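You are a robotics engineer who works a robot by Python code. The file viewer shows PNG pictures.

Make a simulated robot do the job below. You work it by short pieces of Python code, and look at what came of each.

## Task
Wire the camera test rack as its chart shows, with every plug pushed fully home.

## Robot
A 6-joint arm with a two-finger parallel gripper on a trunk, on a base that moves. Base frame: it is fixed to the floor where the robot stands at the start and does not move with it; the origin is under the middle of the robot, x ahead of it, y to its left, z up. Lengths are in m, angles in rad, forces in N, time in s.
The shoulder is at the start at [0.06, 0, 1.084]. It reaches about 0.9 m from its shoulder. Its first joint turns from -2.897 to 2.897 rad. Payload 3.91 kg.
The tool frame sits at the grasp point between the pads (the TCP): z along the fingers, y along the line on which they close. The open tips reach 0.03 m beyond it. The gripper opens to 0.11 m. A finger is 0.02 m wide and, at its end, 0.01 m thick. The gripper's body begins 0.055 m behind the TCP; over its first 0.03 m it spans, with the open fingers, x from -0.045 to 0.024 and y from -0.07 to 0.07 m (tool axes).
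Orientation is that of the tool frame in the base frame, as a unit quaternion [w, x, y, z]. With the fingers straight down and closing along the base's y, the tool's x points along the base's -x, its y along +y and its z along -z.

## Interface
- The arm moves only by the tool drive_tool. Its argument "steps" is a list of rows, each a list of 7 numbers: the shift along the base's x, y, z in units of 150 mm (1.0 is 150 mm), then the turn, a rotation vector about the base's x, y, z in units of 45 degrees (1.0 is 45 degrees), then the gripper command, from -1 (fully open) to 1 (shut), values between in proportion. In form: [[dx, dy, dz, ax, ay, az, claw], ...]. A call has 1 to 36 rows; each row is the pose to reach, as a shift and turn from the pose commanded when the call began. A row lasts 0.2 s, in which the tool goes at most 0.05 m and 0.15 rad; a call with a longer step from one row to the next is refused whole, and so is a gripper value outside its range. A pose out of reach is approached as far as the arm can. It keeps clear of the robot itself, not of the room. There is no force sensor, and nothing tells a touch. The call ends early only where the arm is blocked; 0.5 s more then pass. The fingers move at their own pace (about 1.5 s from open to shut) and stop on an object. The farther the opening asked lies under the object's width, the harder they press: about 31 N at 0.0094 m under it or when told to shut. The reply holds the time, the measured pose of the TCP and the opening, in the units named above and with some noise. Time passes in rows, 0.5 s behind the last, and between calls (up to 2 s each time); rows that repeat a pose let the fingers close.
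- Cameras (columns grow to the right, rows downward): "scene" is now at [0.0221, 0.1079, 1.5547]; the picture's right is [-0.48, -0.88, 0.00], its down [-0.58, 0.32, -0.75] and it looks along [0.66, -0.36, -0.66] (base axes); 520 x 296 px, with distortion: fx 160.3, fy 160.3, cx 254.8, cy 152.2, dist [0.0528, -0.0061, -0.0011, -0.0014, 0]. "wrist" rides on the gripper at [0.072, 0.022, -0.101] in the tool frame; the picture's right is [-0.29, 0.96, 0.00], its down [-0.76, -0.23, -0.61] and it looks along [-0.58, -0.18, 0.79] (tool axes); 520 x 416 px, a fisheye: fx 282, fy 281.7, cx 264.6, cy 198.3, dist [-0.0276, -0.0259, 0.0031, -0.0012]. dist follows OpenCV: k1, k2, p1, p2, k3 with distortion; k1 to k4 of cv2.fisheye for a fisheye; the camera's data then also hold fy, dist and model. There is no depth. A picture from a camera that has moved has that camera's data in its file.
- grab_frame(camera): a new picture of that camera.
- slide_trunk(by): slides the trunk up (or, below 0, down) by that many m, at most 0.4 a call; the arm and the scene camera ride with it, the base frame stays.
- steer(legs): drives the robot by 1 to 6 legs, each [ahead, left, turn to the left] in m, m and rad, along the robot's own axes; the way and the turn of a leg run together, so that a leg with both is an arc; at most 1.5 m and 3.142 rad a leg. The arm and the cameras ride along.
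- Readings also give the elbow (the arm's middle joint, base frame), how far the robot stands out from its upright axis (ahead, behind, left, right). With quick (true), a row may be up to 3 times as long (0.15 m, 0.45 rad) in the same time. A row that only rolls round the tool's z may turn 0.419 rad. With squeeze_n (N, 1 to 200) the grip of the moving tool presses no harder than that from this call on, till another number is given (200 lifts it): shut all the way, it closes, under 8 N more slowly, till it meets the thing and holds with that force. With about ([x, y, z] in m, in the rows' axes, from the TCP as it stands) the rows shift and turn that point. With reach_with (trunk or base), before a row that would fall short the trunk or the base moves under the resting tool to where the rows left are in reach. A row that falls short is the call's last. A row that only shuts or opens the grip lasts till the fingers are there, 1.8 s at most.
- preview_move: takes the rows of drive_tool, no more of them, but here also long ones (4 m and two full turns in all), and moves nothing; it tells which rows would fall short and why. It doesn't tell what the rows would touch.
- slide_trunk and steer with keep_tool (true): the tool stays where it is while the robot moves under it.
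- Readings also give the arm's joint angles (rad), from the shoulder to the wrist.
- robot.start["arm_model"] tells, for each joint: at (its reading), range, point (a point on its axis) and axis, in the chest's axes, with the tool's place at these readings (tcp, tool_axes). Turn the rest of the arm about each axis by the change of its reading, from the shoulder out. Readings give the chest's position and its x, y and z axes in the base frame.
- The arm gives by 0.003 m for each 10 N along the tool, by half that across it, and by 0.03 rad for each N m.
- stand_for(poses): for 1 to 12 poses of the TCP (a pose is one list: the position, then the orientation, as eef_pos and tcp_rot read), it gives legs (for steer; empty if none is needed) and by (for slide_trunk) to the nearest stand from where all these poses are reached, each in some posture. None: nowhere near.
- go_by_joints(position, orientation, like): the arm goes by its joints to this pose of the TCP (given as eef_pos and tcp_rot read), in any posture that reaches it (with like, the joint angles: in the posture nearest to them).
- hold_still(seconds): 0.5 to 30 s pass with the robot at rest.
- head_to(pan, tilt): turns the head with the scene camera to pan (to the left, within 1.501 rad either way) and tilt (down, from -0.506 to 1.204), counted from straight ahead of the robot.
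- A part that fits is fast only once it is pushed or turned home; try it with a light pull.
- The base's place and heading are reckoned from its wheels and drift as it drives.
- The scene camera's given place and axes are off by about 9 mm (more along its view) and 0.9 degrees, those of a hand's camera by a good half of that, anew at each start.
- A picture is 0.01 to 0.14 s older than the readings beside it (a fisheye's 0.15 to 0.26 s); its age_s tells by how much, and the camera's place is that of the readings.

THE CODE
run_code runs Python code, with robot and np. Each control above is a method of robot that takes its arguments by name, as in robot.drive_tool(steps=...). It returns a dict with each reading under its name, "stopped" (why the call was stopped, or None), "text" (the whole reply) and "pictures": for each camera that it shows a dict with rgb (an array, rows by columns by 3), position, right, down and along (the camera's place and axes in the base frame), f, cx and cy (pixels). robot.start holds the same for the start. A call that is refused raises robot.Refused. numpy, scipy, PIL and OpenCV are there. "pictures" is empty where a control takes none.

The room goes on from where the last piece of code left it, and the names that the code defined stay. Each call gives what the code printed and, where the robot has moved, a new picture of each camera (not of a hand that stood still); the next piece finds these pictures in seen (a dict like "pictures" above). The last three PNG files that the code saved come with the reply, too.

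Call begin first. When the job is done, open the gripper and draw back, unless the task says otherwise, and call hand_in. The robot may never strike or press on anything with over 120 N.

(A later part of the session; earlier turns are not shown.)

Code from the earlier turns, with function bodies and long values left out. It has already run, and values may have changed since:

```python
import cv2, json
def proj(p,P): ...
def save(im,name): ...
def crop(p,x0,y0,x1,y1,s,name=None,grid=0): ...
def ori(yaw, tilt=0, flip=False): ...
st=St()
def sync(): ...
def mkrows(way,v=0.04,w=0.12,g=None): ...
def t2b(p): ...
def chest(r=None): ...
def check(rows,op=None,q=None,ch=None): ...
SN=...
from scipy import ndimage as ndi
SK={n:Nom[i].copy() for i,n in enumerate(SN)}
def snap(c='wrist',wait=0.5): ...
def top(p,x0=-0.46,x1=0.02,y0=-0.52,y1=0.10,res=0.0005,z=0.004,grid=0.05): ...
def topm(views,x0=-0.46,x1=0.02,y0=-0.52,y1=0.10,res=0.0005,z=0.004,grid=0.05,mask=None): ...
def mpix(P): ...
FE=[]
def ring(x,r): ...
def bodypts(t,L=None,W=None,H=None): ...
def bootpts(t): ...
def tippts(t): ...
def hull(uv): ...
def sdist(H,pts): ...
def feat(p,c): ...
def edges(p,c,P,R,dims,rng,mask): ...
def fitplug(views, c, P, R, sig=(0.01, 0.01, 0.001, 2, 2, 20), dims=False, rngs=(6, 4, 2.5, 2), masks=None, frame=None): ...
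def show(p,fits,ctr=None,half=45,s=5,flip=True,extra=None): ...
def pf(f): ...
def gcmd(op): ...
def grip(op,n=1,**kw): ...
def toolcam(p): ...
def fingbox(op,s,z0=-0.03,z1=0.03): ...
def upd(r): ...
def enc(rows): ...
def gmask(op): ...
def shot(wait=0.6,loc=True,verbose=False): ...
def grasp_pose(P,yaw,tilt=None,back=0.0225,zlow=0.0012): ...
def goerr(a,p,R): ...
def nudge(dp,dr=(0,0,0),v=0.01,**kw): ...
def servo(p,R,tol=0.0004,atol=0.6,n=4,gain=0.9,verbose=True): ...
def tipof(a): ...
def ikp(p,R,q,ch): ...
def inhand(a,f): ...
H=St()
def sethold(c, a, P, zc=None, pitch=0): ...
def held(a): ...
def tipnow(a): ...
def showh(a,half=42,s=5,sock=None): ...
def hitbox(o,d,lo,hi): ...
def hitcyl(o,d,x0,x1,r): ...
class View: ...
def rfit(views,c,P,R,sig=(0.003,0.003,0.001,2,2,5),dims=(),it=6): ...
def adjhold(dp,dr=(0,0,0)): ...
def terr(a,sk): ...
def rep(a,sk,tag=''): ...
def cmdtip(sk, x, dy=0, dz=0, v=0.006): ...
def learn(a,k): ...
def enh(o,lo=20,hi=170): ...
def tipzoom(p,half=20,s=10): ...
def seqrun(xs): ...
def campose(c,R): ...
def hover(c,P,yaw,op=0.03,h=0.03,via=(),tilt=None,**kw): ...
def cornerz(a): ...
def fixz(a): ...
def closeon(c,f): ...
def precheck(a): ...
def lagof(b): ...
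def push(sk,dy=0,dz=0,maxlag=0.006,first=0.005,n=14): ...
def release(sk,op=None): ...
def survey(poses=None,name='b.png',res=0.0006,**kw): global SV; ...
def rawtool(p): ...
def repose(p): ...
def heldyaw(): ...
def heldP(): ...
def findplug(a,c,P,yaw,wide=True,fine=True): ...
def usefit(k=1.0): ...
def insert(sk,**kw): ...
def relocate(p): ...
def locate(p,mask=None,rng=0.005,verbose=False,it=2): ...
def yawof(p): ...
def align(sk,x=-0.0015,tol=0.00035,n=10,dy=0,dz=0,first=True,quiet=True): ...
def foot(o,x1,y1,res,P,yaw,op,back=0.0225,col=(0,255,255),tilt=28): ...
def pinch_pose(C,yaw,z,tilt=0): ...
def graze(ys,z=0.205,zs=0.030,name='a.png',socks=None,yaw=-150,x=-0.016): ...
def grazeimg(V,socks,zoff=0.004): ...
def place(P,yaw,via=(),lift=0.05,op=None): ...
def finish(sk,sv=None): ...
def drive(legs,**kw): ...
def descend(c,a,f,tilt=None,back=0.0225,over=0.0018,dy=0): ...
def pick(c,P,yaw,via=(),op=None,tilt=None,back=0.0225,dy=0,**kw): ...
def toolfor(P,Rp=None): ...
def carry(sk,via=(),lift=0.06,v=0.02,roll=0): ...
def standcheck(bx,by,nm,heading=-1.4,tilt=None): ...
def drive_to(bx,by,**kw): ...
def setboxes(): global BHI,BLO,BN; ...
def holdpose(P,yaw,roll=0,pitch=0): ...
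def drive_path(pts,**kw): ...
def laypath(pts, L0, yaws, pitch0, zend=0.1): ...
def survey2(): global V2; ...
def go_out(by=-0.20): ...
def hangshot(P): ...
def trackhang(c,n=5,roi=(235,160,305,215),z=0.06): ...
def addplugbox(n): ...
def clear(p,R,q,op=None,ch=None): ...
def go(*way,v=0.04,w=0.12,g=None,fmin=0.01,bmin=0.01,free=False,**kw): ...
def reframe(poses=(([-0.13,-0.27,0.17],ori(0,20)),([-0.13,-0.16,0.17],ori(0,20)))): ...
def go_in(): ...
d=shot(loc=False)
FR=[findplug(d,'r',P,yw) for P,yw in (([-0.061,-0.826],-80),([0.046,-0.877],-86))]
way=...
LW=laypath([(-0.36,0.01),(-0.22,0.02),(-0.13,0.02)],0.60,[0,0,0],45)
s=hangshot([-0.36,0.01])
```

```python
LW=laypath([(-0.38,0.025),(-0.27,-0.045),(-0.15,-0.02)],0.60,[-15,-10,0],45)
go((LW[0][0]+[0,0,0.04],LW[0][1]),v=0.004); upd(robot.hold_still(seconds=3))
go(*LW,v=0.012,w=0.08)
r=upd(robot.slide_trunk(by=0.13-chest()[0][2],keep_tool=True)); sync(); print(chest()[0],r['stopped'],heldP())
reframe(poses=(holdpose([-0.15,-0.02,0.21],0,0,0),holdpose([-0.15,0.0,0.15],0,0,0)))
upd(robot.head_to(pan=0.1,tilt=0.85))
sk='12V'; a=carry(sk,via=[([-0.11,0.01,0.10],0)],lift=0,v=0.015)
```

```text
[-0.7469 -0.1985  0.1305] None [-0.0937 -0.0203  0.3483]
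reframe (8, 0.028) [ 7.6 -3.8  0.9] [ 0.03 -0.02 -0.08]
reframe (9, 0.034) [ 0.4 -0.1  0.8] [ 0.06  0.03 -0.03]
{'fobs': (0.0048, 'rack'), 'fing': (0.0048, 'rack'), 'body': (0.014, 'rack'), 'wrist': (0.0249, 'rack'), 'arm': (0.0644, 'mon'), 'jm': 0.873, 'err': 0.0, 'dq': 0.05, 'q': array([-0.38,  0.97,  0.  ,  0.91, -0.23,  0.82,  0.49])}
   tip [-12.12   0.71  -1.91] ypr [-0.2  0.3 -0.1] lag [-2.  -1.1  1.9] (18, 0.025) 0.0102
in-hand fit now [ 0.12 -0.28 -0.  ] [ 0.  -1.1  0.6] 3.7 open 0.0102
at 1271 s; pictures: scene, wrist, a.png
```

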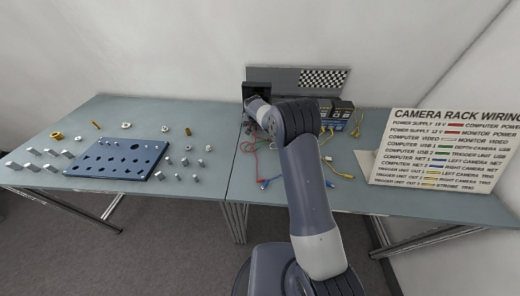

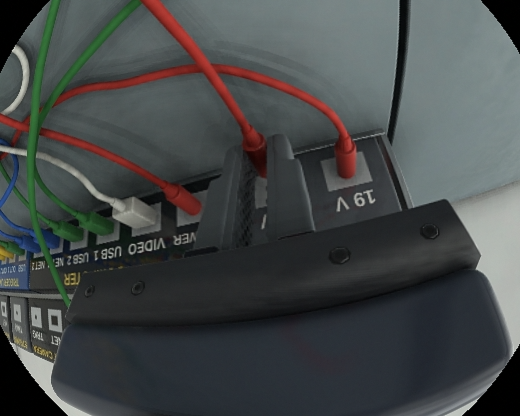

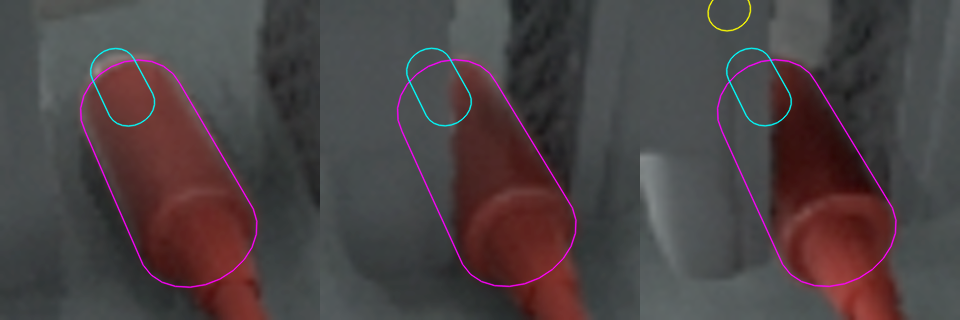

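```python
adjhold([0.0002,0,0.0001],[0,-1.0,0]); ok=insert(sk)
if ok:
    release(sk); go((st.p+[-0.04,0,0.08],None),g=1)
    SP=[([-0.13,-0.05,0.2],ori(0,-8)),([-0.28,-0.03,0.19],ori(0,-12)),([-0.27,-0.28,0.19],ori(0,-10)),([-0.13,-0.30,0.2],ori(0,-8))]
    survey(SP,res=0.0007)
```

```text
align1 tip [-1.5   0.12  0.31] ypr [ 0.3 -0.1  0.1] lag [ 0.1  0.1 -0.2] (20, 0.033) 0.0102
  push tip [2.11 0.1  0.31] ypr [0.1 0.3 0.2] lag [ 1.3  0.  -0.5] (19, 0.02) 0.0102
  push tip [3.55 0.14 0.31] ypr [0.  0.4 0.2] lag [ 2.8 -0.1 -0.7] (19, 0.028) 0.0102
  push tip [6.57 0.15 0.05] ypr [-0.   0.5  0.1] lag [ 2.7 -0.3 -0.7] (20, 0.032) 0.0102
  push tip [9.03 0.13 0.05] ypr [0.  0.4 0.2] lag [ 3.3 -0.3 -0.7] (20, 0.029) 0.0102
  push tip [ 9.05  0.13 -0.05] ypr [0.  0.7 0.2] lag [ 5.8 -0.3 -0.9] (20, 0.031) 0.0102
  push tip [ 9.07  0.13 -0.12] ypr [0.  1.  0.2] lag [ 5.9 -0.4 -0.9] (20, 0.027) 0.0102
home? True
  relax tip [9.09 0.12 0.02] ypr [0.1 0.3 0.4] lag [ 1.1 -0.3 -0.1] (20, 0.033) 0.0102
at 1294 s; pictures: scene, wrist, a.png, b.png
```

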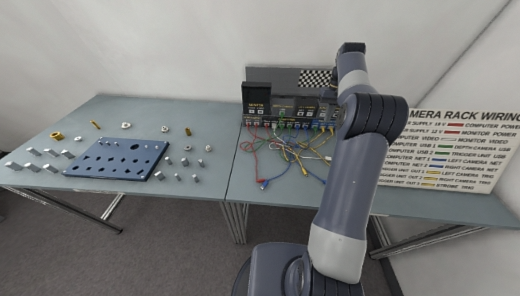

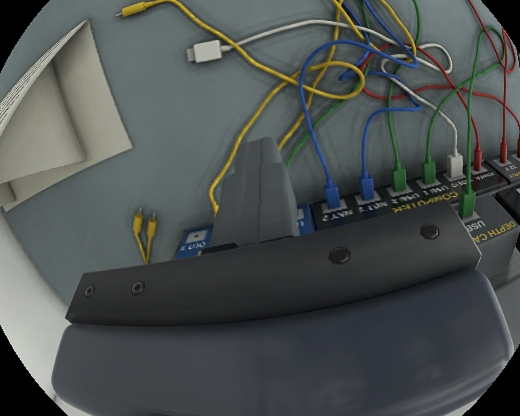

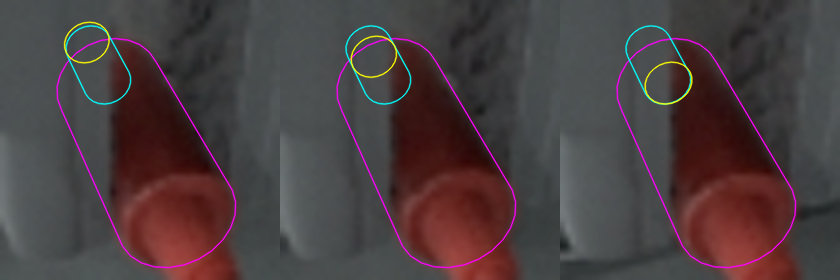

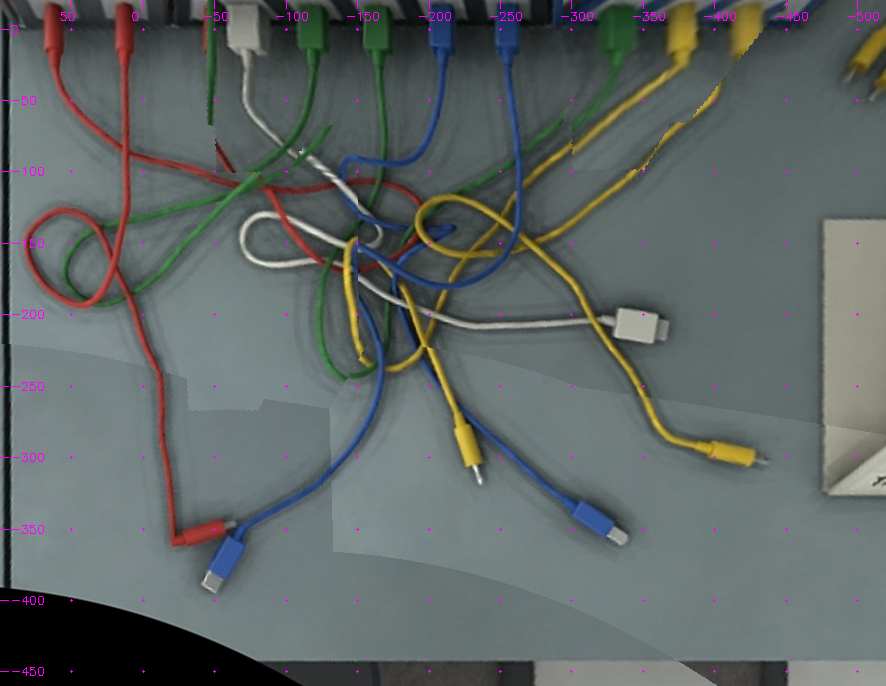

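```python
def drag(C,yaw,D,op=0.024,lift=0.004,z=0.0,via=(),h=0.06,yaw2=None):
    pp,pR=pinch_pose(C,yaw,z)
    go(*via,(pp+[0,0,h],pR),g=gcmd(op)); go((pp+[0,0,0.012],pR),fmin=0.003); a=shot(wait=0.8); H.da=a
    b=a['cp']-a['vp']; go((pp+b,pR),v=0.006,fmin=-0.006)
    lag=(st.mp-(st.p-b))[2]
    if lag>0.003: nudge([0,0,0.015]); raise RuntimeError('held up %.1f'%(lag*1000))
    grip(0); print('pinch',st.r['opening'])
    if st.r['opening']<0.001: grip(op); nudge([0,0,0.03]); raise RuntimeError('missed')
    p2,R2=pinch_pose(D,yaw if yaw2 is None else yaw2,z)
    go((st.p+[0,0,lift],None),(p2+b+[0,0,lift],R2),(p2+b+[0,0,0.002],R2),v=0.01,w=0.08,fmin=-0.006)
    grip(op); go((st.p+[0,0,0.06],None),fmin=-0.006,v=0.02)
drag([-0.305,-0.015],5,[-0.25,0.012],via=[([-0.28,-0.15,0.15],ori(0,0))])
go(([-0.29,-0.01,0.10],ori(0,-12)),g=gcmd(0.08)); d=shot(wait=1.2)
save(enh(top(d,-0.42,-0.2,-0.14,0.09,0.0005,0.006),10,220),'b.png')
```

```text
pinch 0.0026
at 1307 s; pictures: scene, wrist, b.png
```

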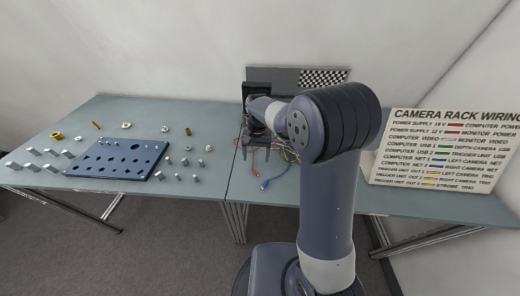

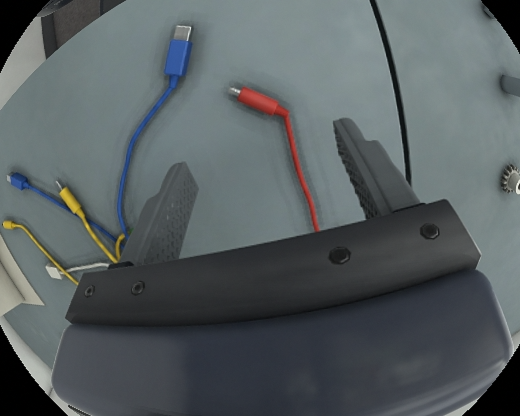

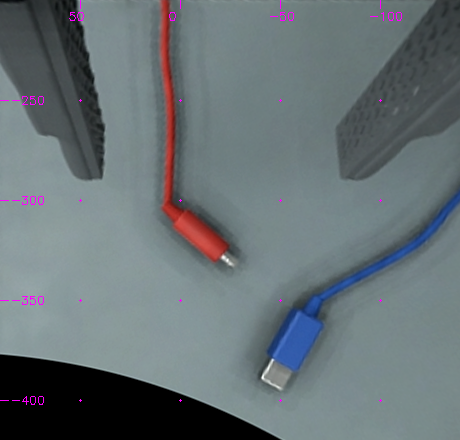

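```python
grip(0.026)
pick('r',[-0.327,-0.021],-131,via=[([-0.29,-0.02,0.14],ori(-70,10))])
sk='MPOW'; a=carry(sk,via=[([-0.29,-0.01,0.12],-80),([-0.2,0.02,0.15],-20),([-0.12,0.035,0.14],0)],lift=0.07)
```

```text
r P [-324.64  -21.21    5.5 ] ypr [-131.    -0.2    0. ] dims {} [(98, 117)] 2.94
touch dz -0.22 in hand [-12.1  -0.5  35.7] dyaw 0.3 [(104, 125)] 3.12
open 0.0103 in-hand fit [ 0.73 -0.18  0.01] [ 0.  -0.1 -1.5] 4.2
{'fobs': (0.0045, 'rack'), 'fing': (0.0045, 'rack'), 'body': (0.0131, 'mon'), 'wrist': (0.0239, 'mon'), 'arm': (0.0736, 'mon'), 'jm': 0.115, 'err': 0.0, 'dq': 0.14, 'q': array([-0.42,  0.93,  0.  ,  0.73, -0.21,  1.04,  0.47])}
   tip [-12.81  -0.25  -0.63] ypr [-0.   0.2  0.2] lag [ 1.   1.2 -0.8] (36, 0.046) 0.0103
in-hand fit now [ 0.62  0.18 -0.  ] [0.  0.9 1.5] 4.0 open 0.0103
at 1327 s; pictures: scene, wrist, a.png
```

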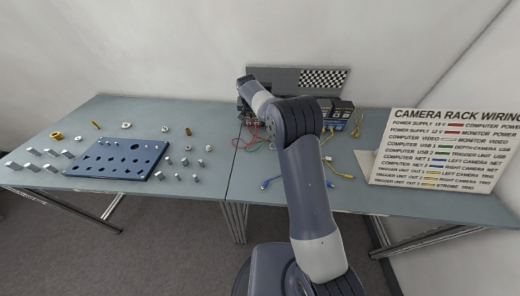

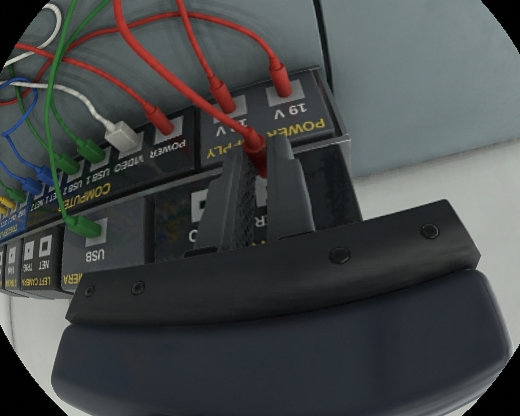

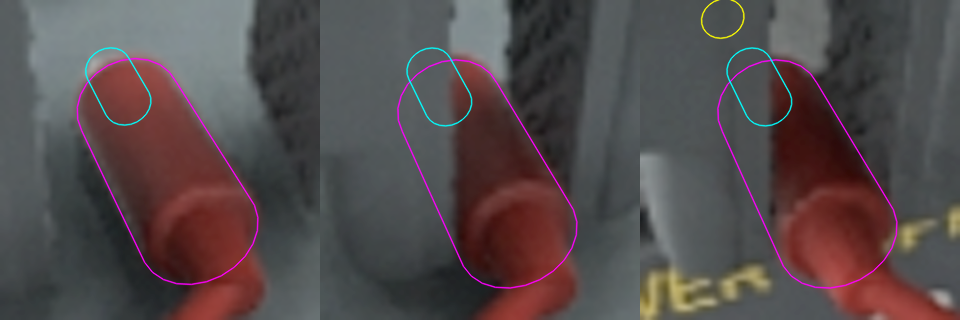

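```python
usefit(0.7); ok=insert(sk)
if ok:
    release(sk); addplugbox(sk); go((st.p+[-0.04,0,0.06],None),g=1)
    go(([-0.2,-0.05,0.28],ori(0,15))); go_in()
    go(([-0.05,-0.33,0.3],ori(0,0)),([0.0,-0.48,0.30],ori(-30,0)),([0.02,-0.58,0.26],ori(-45,-5)),([0.03,-0.60,0.14],ori(-60,-10))); d=shot(loc=False)
    go(([0.0,-0.57,0.14],ori(-170,5))); d2=shot(loc=False)
    FC=[findplug(d2,'y',P,yw) for P,yw in (([-0.044,-0.519],150),([-0.03,-0.50],143))]
    for f in FC: pf(f)
    save(np.hstack([enh(top(d2,-0.1,0.1,-0.62,-0.44,0.0004,0.006),10,200),show(d2,FC,half=50,s=5)]),'b.png')
```

```text
x adj 0.47
  align1 tip [-1.1   0.17 -0.18] ypr [-0.  -0.  -0.3] lag [-0.4 -0.3  0.2] (39, 0.048) 0.0103
  push tip [ 1.52  0.19 -0.1 ] ypr [-0.1  0.1 -0.3] lag [ 1.9 -0.4  0. ] (41, 0.054) 0.0103
  push tip [ 3.    0.17 -0.14] ypr [ 0.   0.3 -0.2] lag [ 3.4 -0.4  0. ] (43, 0.05) 0.0103
  push tip [ 4.13  0.18 -0.2 ] ypr [ 0.   0.6 -0.3] lag [ 4.7 -0.5 -0. ] (44, 0.042) 0.0103
  push tip [ 6.33  0.19 -0.12] ypr [ 0.   0.5 -0.2] lag [ 3.8 -0.6  0.1] (43, 0.042) 0.0103
  push tip [ 8.39  0.2  -0.16] ypr [-0.   0.6 -0.3] lag [ 3.9 -0.8  0.1] (43, 0.041) 0.0103
  push tip [ 8.41  0.21 -0.16] ypr [-0.   0.9 -0.3] lag [ 5.8 -0.9 -0. ] (44, 0.036) 0.0103
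  push tip [ 8.42  0.2  -0.14] ypr [-0.   0.9 -0.3] lag [ 6.  -1.1  0.1] (43, 0.037) 0.0103
home? True
  relax tip [8.4  0.22 0.12] ypr [ 0.1  0.3 -0.2] lag [ 1.1 -0.9  0.7] (44, 0.035) 0.0103
drive None [-0.4339 -0.3166  0.2995] -0.9 []
reframe (43, 0.038) [-5.7  2.6 -0.5] [ 0.02 -0.02 -0.24]
reframe (45, 0.033) [-0.3  0.9  0.5] [ 0.01  0.04 -0.01]
y P [ -39.09 -517.59    5.5 ] ypr [140.2   0.2   0. ] dims {} [(72, 85)] 2.46
y P [ -27.43 -498.2     5.5 ] ypr [141.   -0.9   0. ] dims {} [(72, 85)] 2.3
at 1366 s; pictures: scene, wrist, a.png, b.png
```

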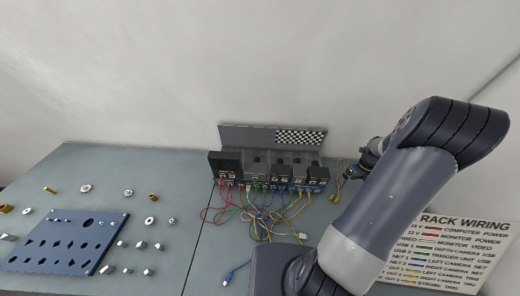

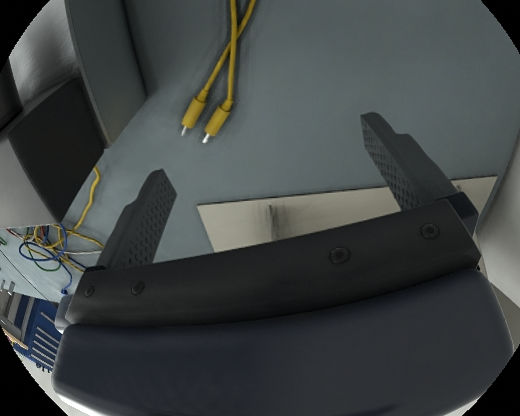

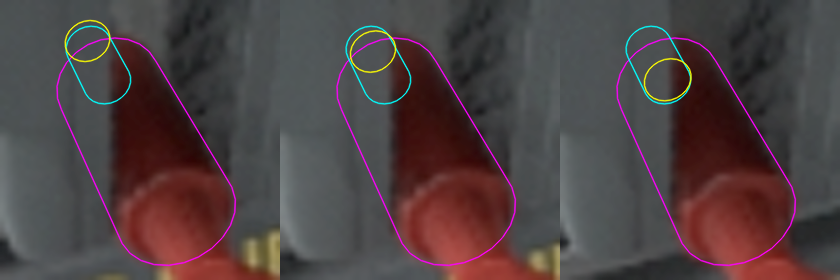

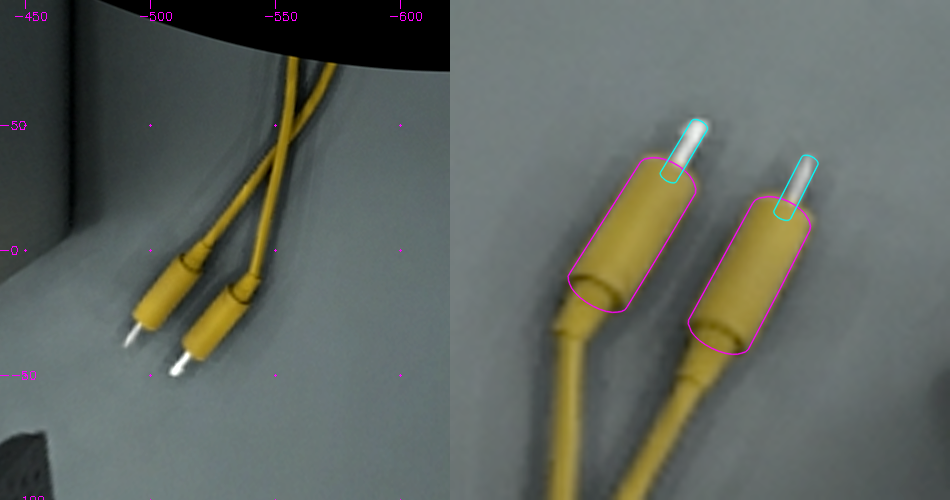

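```python
go(([0.06,-0.60,0.15],ori(-90,0)),([0.08,-0.585,0.12],ori(0,-10)),g=gcmd(0.07)); d=shot(wait=1.0,loc=False)
save(enh(top(d,0.0,0.2,-0.66,-0.48,0.0004,0.003),10,200),'b.png')
def cabley(d,c,x,y0,y1,z=0.003):
    ys=np.arange(y0,y1,0.0002); uv=proj(d,np.c_[np.full(len(ys),x),ys,np.full(len(ys),z)]); v=ndi.gaussian_filter1d(ndi.map_coordinates(feat(d,c),[uv[:,1],uv[:,0]],order=1),4)
    return [round(float(ys[i]),4) for i in range(1,len(ys)-1) if v[i]>v[i-1] and v[i]>=v[i+1] and v[i]>0.5*v.max()]
for x in (0.09,0.11,0.13): print(x,cabley(d,'y',x,-0.65,-0.5))
```

```text
0.09 [-0.5818, -0.5618]
0.11 [-0.5962, -0.568]
0.13 [-0.6088, -0.5716]
at 1373 s; pictures: scene, wrist, b.png
```

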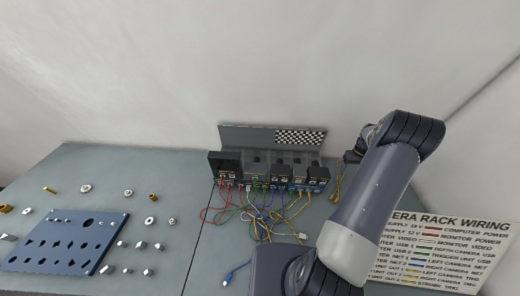

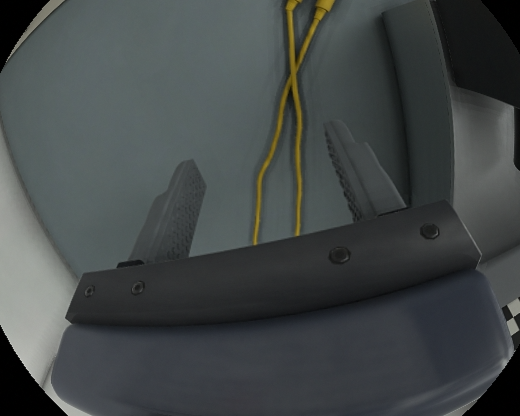

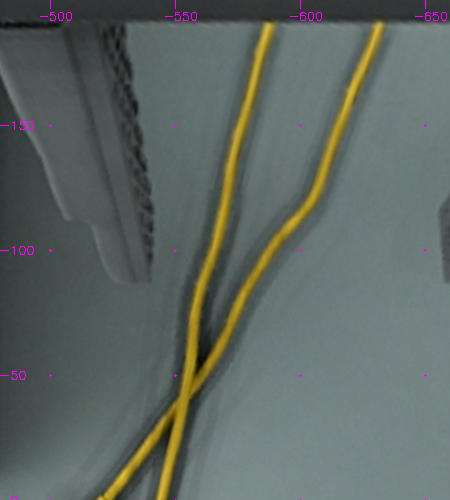

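```python
grip(0.02)
drag([0.115,-0.569],-12,[0.075,-0.80],op=0.02,lift=0.018,yaw2=-85)
go(([0.06,-0.70,0.17],ori(-90,-12)),g=gcmd(0.08)); d=shot(wait=1.0,loc=False)
go(([0.05,-0.68,0.17],ori(20,-5))); d2=shot(loc=False)
save(enh(topm([d,d2],-0.1,0.23,-0.9,-0.47,0.0006,0.005,mask=d['mask']),10,200),'b.png')
```

```text
Traceback (most recent call last):
  File "code128", line 3, in <module>
    drag([0.115,-0.569],-12,[0.075,-0.80],op=0.02,lift=0.018,yaw2=-85)
    ~~~~^^^^^^^^^^^^^^^^^^^^^^^^^^^^^^^^^^^^^^^^^^^^^^^^^^^^^^^^^^^^^^
  File "code124", line 7, in drag
    if lag>0.003: nudge([0,0,0.015]); raise RuntimeError('held up %.1f'%(lag*1000))
                                      ^^^^^^^^^^^^^^^^^^^^^^^^^^^^^^^^^^^^^^^^^^^^^
RuntimeError: held up 3.5
at 1378 s; pictures: scene, wrist
```

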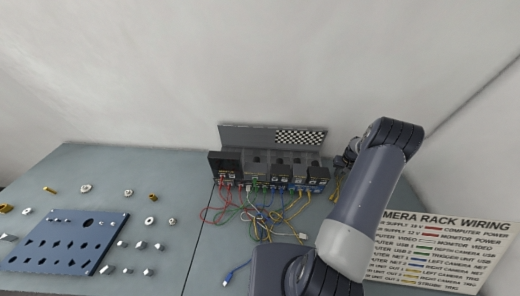

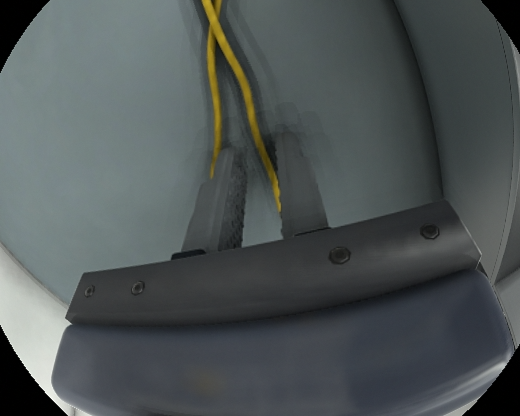

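```python
drag([0.115,-0.569],-12,[0.075,-0.80],op=0.02,lift=0.018,yaw2=-85,z=0.002,h=0.03)
go(([0.06,-0.70,0.17],ori(-90,-12)),g=gcmd(0.08)); d=shot(wait=1.0,loc=False)
go(([0.05,-0.68,0.17],ori(20,-5))); d2=shot(loc=False)
save(enh(topm([d,d2],-0.1,0.23,-0.9,-0.47,0.0006,0.005,mask=d['mask']),10,200),'b.png')
```

```text
pinch 0.003
at 1399 s; pictures: scene, wrist, b.png
```

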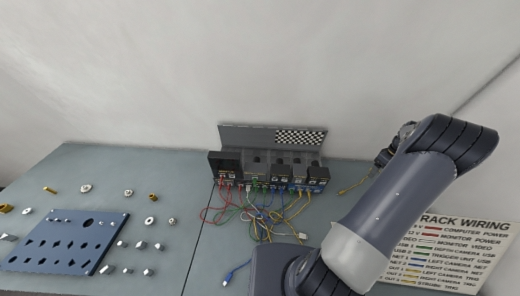

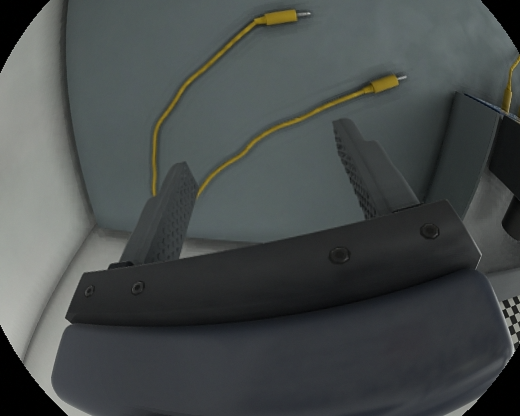

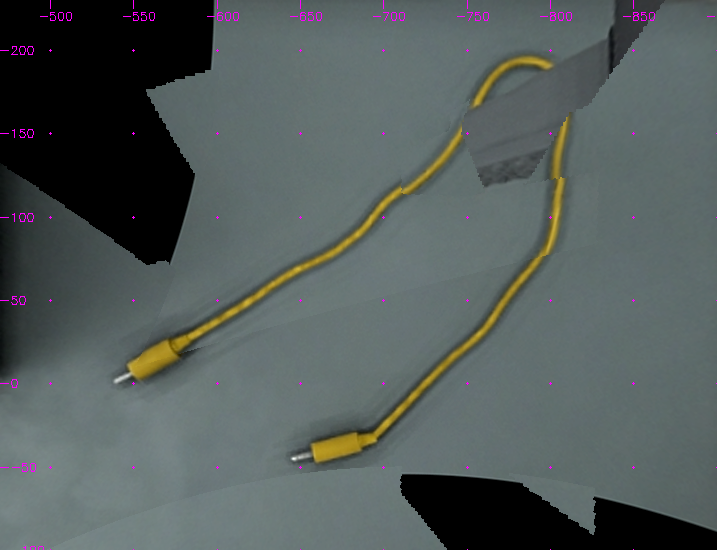

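```python
grip(0.026); f=findplug(d2,'y',[0.008,-0.549],122); pf(f)
gp,gR=grasp_pose(f['P'],f['ypr'][0]); via=[([0.04,-0.62,0.16],ori(100,20))]; print(check(mkrows(via+[(gp+[0,0,0.06],gR),(gp,gR)])))
pick('y',f['P'],f['ypr'][0],via=via)
way=[(st.p+[0.005,-0.01,0.06],st.R),holdpose([0.03,-0.59,0.2],70),holdpose([0.05,-0.62,0.35],0),holdpose([0.05,-0.63,0.52],-35,0,10),holdpose([0.04,-0.60,0.72],-35,0,25)]
go(*way,v=0.012,w=0.1,fmin=-0.008); s=snap('scene',wait=2)
```

```text
y P [   7.29 -550.93    5.5 ] ypr [118.8  -0.3   0. ] dims {} [(62, 74)] 2.32
{'fobs': (0.0719, 'rack'), 'fing': (0.0008, 'table'), 'body': (0.056, 'table'), 'wrist': (0.0702, 'table'), 'arm': (0.0766, 'chart12'), 'jm': 0.177, 'err': 0.0, 'dq': 0.13, 'q': array([ 0.64,  1.21,  0.  ,  1.07,  0.2 ,  1.31, -2.82])}
y P [   9.11 -551.86    5.5 ] ypr [119.1   0.5   0. ] dims {} [(98, 117)] 3.03
touch dz -0.98 in hand [-10.6   0.7  35. ] dyaw -0.2 [(104, 126)] 3.09
open 0.0107 in-hand fit [ 2.41  0.27 -0.  ] [ 0.  -1.9  1.4] 3.5
at 1426 s; pictures: scene, wrist
```

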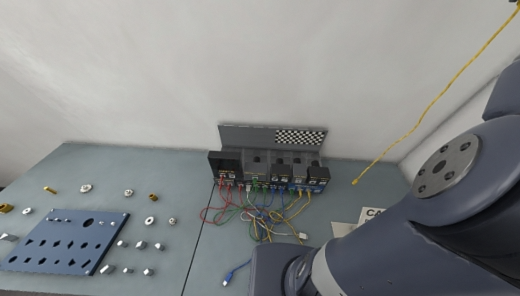

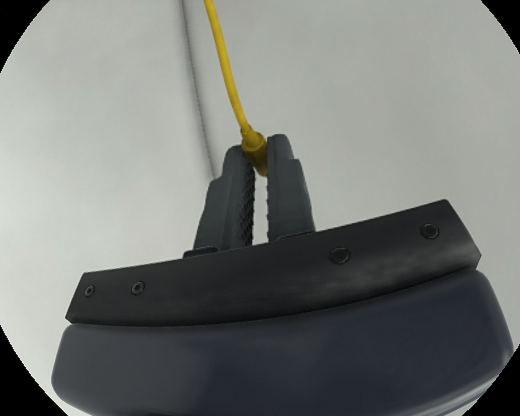

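```python
go_out()
LW=laypath([(-0.385,-0.16),(-0.26,-0.28),(-0.15,-0.35)],0.60,[-25,-25,-10],45); print(check(mkrows(LW)))
go((LW[0][0]+[0,0,0.07],LW[0][1]),v=0.008,w=0.08)
upd(robot.hold_still(seconds=20)); upd(robot.head_to(pan=0.0,tilt=0.85)); s=snap('scene')
q=proj(s,[[-0.385,-0.16,z] for z in (0,0.05,0.1,0.15)]); x0,y0=(q[1]-[70,55]).astype(int); o=crop(s,x0,y0,x0+140,y0+110,6,grid=20)
for u in q: cv2.circle(o,tuple(((u-[x0,y0]+.5)*6).astype(int).tolist()),3,(255,0,0),-1)
save(enh(o,10,220),'a.png')
```

```text
drive None [-0.7498 -0.1971  0.3006] -1.3 []
{'fobs': (0.1134, 'chart12'), 'fing': (0.1134, 'chart12'), 'body': (0.1022, 'chart12'), 'wrist': (0.1457, 'chart12'), 'arm': (0.2181, 'chart12'), 'jm': 0.602, 'err': 0.0001, 'dq': 0.23, 'q': array([ 0.27,  0.59,  0.  ,  1.25,  0.08,  0.82, -0.15])}
at 1463 s; pictures: scene, wrist, a.png
```

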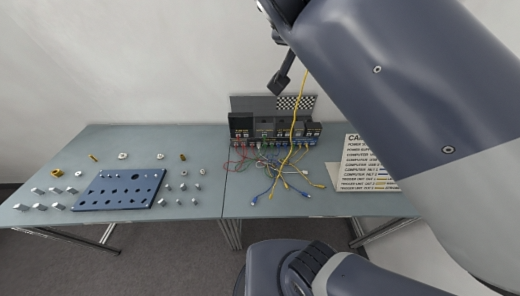

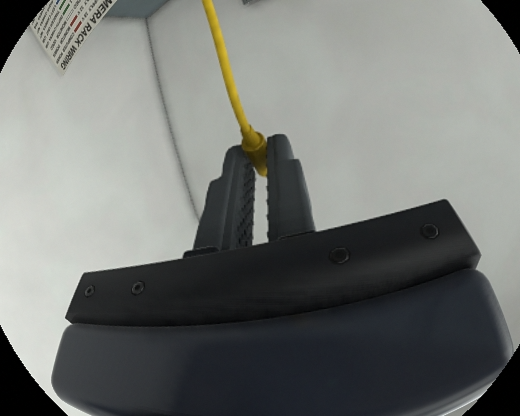

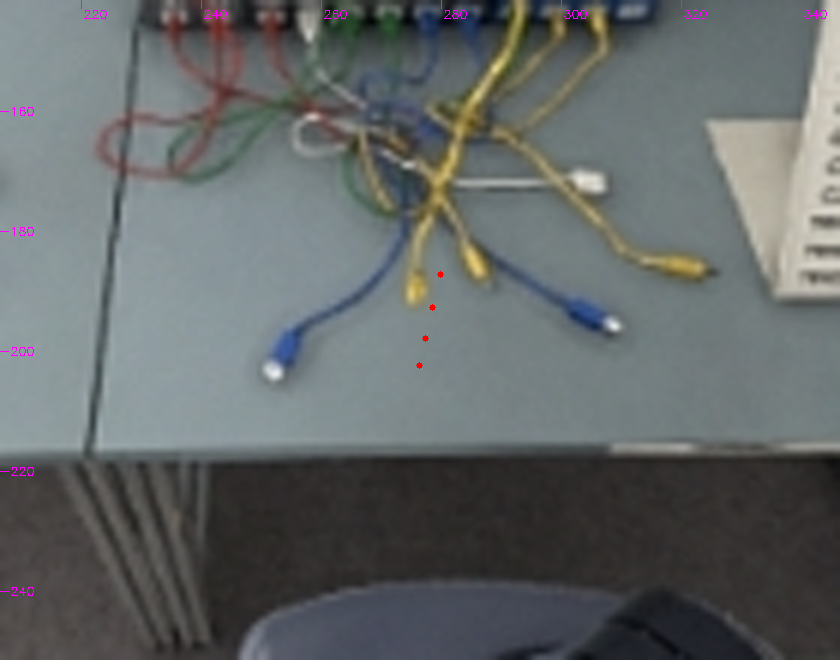

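```python
LW=laypath([(-0.395,-0.165),(-0.26,-0.28),(-0.16,-0.33)],0.60,[-25,-25,-10],45)
go((LW[0][0]+[0,0,0.04],LW[0][1]),v=0.004); upd(robot.hold_still(seconds=3))
go(*LW,v=0.012,w=0.08)
go(holdpose([-0.11,-0.33,0.25],0,0,0))
r=upd(robot.slide_trunk(by=0.14-chest()[0][2],keep_tool=True)); sync(); print(chest()[0],r['stopped'],heldP())
reframe(poses=(holdpose([-0.12,-0.33,0.19],0,0,0),holdpose([-0.11,-0.34,0.14],0,0,0)))
sk='OUT3'; a=carry(sk,via=[([-0.09,-0.38,0.10],0,15)],lift=0,v=0.015,roll=15)
```

```text
[-0.7494 -0.1977  0.1423] None [-0.1102 -0.3293  0.2501]
reframe (44, 0.031) [ 5.2 -2.4 -0.3] [ 0.02 -0.02 -0.1 ]
reframe (45, 0.038) [-0.9  0.5 -0.1] [ 0.03  0.01 -0.02]
{'fobs': (0.0029, 'rack'), 'fing': (0.0029, 'rack'), 'body': (0.0122, 'rack'), 'wrist': (0.0231, 'rack'), 'arm': (0.0305, 'chart12'), 'jm': 0.91, 'err': 0.0, 'dq': 0.13, 'q': array([ 0.29,  0.98,  0.  ,  0.95, -0.11,  0.67, -0.31])}
   tip [-11.89   0.71  -1.  ] ypr [  0.4   0.4 -14.9] lag [-0.3 -0.3  0.5] (7, 0.117) 0.0107
in-hand fit now [ 1.61 -0.02 -0.  ] [ 0.  -0.8  0.9] 3.7 open 0.0107
at 1492 s; pictures: scene, wrist, a.png
```

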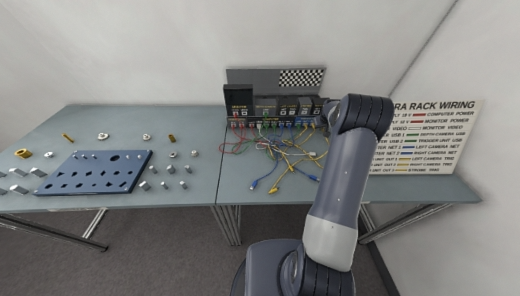

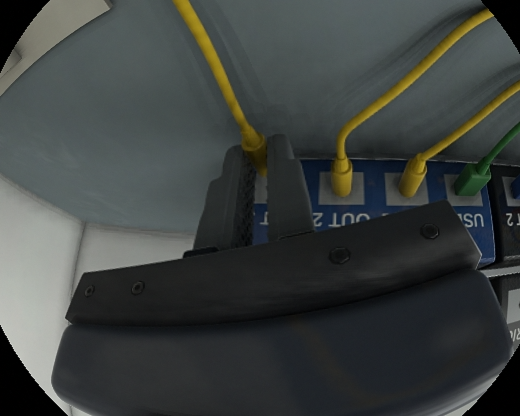

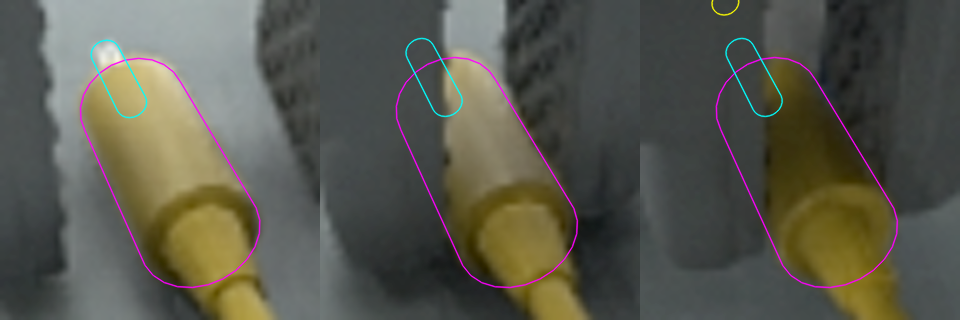

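```python
for n in SN:
    for dy_ in (-0.007,0.007): FE.append((SK[n]+[0,dy_,0.0205],0.0065,0.0052))
usefit(0.45)
a=align(sk,quiet=False)
if a['loc'][0]>=8 and a['loc'][1]<0.09:
    ok=push(sk); print(ok); save(np.hstack([showh(a,28,5,sk),showh(H.bs[0],28,5,sk),showh(H.bs[-1],28,5,sk)]),'a.png')
```

```text
x adj 0.9
  align0 tip [-3.44 -0.3  -0.6 ] ypr [ -0.1  -0.  -14.8] lag [-0.1  0.3  0.6] (8, 0.075) 0.0107
  align1 tip [-1.29 -0.32 -0.62] ypr [ -0.   -0.1 -14.8] lag [-0.2  0.4  0.7] (8, 0.104) 0.0107
  align2 tip [-1.58 -0.36  0.7 ] ypr [ -0.1   0.  -15.3] lag [ 0.1  0.1 -0.7] (8, 0.093) 0.0107
  align3 tip [-2.24 -0.17  0.04] ypr [ -0.2   0.  -15.4] lag [ 0.7 -0.1 -0. ] (6, 0.137) 0.0107
at 1498 s; pictures: scene, wrist
```

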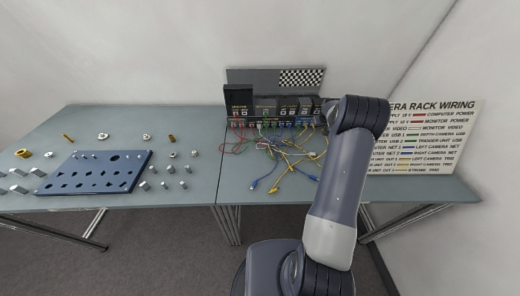

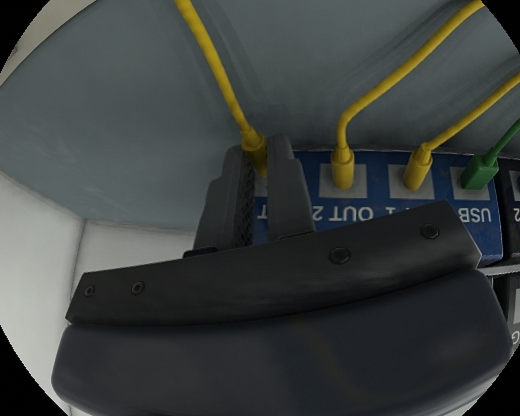

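```python
for n in SN:
    for dy_ in (-0.007,0.007): FE.append((SK[n]+[0,dy_,0.0185],0.006,0.0032))
ok=push(sk); print(ok); save(np.hstack([showh(a,28,5,sk),showh(H.bs[0],28,5,sk),showh(H.bs[-1],28,5,sk)]),'a.png')
```

```text
push tip [2.75 0.32 0.14] ypr [ -0.1   0.1 -15.4] lag [ 0.7 -0.6 -0.2] (9, 0.036) 0.0107
  push tip [5.51 0.28 0.16] ypr [ -0.1   0.2 -15.4] lag [ 0.9 -0.7 -0.4] (9, 0.035) 0.0107
  push tip [7.52 0.33 0.11] ypr [ -0.2   0.4 -15.3] lag [ 1.8 -0.9 -0.6] (10, 0.051) 0.0107
  push tip [9.14 0.33 0.01] ypr [ -0.1   0.8 -15. ] lag [ 3.  -0.9 -0.8] (12, 0.044) 0.0107
  push tip [12.69  0.32 -0.03] ypr [  0.    0.7 -15. ] lag [ 2.5 -1.1 -0.7] (13, 0.052) 0.0107
  push tip [13.5   0.28  0.01] ypr [ -0.1   0.8 -15. ] lag [ 4.6 -1.3 -0.8] (14, 0.043) 0.0107
  push tip [13.66  0.29 -0.15] ypr [  0.    1.2 -14.9] lag [ 5.7 -1.3 -0.9] (14, 0.034) 0.0107
  push tip [13.55  0.25 -0.12] ypr [  0.    1.2 -14.8] lag [ 6.1 -1.5 -0.9] (15, 0.035) 0.0107
True
at 1505 s; pictures: scene, wrist, a.png
```

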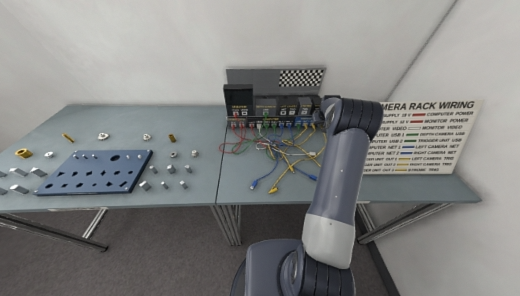

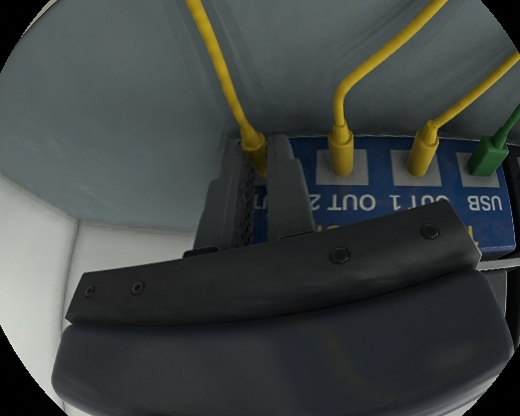

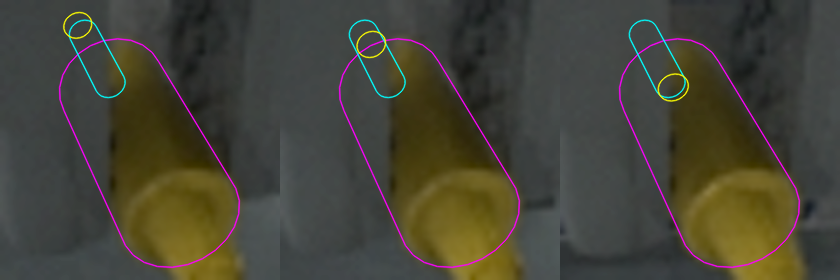

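```python
print(sk, st.p)
release(sk); go((st.p+[-0.03,0.04,0.06],None),g=1)
survey(SP[::-1],res=0.0007)
```

```text
OUT3 [-0.02   -0.4293  0.0524]
  relax tip [13.5   0.26 -0.06] ypr [  0.1   0.5 -14.9] lag [ 1.2 -1.5  0.1] (13, 0.05) 0.0107
at 1519 s; pictures: scene, wrist, b.png
```

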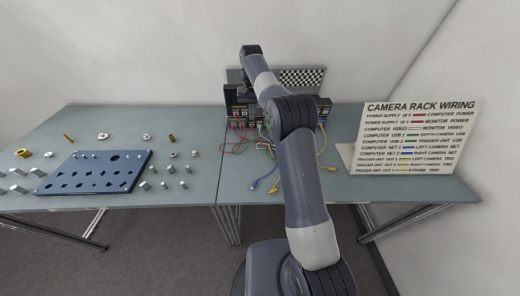

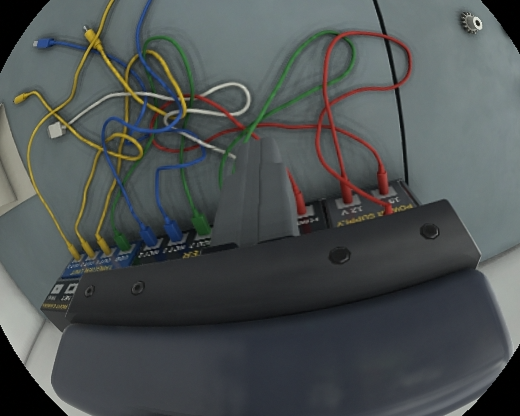

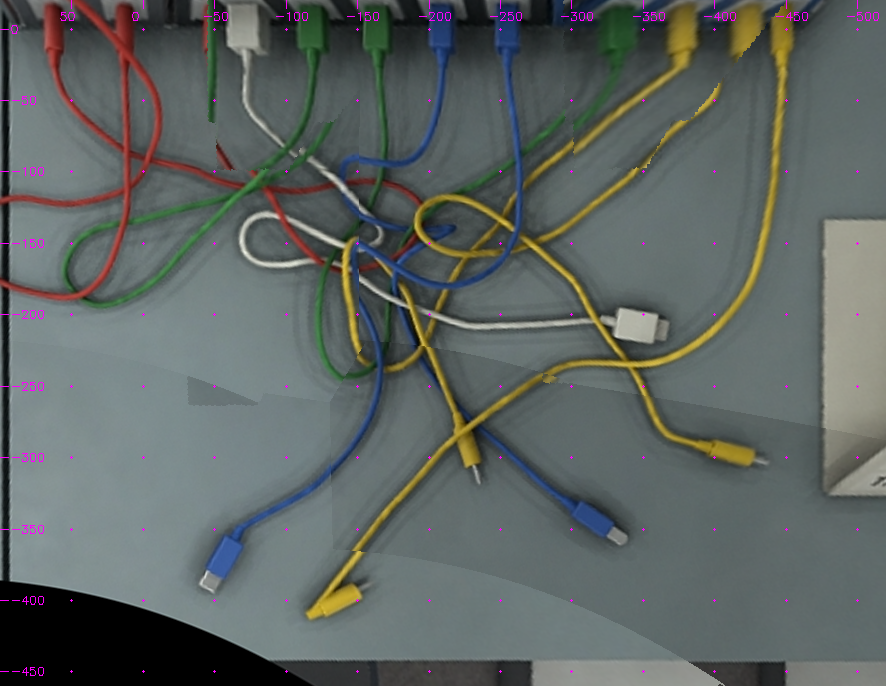

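```python
import inspect
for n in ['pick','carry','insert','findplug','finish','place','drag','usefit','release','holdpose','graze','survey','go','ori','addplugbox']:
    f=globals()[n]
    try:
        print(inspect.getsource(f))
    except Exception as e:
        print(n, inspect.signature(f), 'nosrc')
print(SP)
```

```text
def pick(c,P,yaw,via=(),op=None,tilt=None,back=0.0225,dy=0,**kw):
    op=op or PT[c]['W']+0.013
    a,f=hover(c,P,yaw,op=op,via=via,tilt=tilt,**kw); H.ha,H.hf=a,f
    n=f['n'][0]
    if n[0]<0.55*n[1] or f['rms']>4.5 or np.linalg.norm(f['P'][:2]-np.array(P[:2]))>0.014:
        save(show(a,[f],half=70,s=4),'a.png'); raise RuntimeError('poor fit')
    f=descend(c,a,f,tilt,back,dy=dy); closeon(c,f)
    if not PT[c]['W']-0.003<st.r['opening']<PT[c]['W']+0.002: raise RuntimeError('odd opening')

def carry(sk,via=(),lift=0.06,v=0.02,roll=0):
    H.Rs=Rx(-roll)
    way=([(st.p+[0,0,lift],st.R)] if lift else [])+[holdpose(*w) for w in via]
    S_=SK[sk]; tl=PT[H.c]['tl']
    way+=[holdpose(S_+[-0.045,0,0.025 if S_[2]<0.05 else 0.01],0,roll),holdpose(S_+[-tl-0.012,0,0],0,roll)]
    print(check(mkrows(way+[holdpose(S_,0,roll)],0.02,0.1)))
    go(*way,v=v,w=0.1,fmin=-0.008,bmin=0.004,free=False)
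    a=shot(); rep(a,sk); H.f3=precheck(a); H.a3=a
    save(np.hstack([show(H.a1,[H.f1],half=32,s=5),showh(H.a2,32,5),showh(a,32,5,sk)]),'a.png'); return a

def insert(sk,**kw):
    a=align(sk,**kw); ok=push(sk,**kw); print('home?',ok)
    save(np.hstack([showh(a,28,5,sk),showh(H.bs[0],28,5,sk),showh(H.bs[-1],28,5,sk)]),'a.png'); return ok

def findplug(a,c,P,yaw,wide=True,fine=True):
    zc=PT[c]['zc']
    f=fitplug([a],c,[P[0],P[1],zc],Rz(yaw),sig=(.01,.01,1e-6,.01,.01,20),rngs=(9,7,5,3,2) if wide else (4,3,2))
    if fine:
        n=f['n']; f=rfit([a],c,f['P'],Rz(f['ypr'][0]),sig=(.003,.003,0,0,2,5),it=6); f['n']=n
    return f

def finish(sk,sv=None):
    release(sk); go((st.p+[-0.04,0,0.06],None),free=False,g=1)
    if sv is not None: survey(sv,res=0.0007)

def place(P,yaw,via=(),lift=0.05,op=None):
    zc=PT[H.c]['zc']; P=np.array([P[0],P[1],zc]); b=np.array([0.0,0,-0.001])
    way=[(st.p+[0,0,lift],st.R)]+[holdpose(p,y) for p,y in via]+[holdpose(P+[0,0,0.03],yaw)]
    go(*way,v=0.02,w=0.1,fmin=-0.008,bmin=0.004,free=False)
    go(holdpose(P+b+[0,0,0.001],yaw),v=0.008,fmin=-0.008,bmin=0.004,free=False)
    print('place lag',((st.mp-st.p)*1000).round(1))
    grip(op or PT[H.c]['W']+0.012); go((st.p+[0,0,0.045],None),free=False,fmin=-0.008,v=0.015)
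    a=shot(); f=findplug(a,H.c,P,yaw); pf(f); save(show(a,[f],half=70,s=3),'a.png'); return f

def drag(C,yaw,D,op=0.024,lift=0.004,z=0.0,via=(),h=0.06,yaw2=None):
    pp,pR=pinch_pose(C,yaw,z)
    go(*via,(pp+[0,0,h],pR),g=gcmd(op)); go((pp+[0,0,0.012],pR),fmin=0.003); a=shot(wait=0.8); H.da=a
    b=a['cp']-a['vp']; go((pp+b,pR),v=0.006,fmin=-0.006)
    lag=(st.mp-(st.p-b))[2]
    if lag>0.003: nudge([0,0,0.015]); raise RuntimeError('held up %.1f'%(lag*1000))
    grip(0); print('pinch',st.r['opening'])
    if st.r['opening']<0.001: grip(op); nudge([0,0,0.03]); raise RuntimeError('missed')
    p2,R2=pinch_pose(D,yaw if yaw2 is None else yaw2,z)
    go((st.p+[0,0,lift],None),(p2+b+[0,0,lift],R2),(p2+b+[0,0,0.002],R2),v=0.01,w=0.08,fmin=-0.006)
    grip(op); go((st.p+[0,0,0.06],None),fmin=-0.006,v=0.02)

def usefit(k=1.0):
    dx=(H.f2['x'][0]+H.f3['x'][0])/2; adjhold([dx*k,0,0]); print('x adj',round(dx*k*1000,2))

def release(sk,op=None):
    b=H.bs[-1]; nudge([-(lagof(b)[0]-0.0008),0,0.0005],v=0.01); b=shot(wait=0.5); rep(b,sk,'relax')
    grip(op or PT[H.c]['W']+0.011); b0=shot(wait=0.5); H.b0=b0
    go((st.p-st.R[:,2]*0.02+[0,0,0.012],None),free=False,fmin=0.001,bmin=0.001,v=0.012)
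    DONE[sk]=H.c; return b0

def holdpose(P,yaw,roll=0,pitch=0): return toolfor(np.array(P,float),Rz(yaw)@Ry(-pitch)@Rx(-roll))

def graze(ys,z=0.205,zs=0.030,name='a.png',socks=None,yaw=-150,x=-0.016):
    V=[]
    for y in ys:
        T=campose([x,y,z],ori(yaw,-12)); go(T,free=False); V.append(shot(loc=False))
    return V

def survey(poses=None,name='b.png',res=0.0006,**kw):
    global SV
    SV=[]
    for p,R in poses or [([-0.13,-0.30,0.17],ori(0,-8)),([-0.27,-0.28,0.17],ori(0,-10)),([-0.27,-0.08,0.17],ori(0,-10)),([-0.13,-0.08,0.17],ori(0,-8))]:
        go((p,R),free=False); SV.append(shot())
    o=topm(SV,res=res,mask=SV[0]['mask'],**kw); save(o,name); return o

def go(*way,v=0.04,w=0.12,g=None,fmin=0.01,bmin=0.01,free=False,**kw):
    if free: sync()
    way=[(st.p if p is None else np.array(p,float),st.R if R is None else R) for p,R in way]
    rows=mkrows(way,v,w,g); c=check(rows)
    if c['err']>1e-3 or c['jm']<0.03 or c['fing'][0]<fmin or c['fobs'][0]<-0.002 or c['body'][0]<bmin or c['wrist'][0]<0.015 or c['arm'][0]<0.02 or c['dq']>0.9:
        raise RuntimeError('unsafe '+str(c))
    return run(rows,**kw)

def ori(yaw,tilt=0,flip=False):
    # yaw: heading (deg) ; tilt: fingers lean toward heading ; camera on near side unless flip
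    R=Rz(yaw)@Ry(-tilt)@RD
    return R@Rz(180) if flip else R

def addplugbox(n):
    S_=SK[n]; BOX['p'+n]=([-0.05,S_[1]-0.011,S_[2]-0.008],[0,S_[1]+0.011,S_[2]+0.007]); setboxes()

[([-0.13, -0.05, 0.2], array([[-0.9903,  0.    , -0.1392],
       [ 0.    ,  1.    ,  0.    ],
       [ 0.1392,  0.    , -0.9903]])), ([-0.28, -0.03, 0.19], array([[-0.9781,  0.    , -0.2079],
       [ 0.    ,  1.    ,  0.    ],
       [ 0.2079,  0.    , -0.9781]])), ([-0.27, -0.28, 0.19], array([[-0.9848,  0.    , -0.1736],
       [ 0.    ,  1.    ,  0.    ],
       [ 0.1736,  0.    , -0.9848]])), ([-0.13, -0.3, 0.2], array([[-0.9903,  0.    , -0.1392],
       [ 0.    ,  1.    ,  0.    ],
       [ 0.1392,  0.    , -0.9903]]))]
at 1519 s; pictures: none, as the robot has not moved
```

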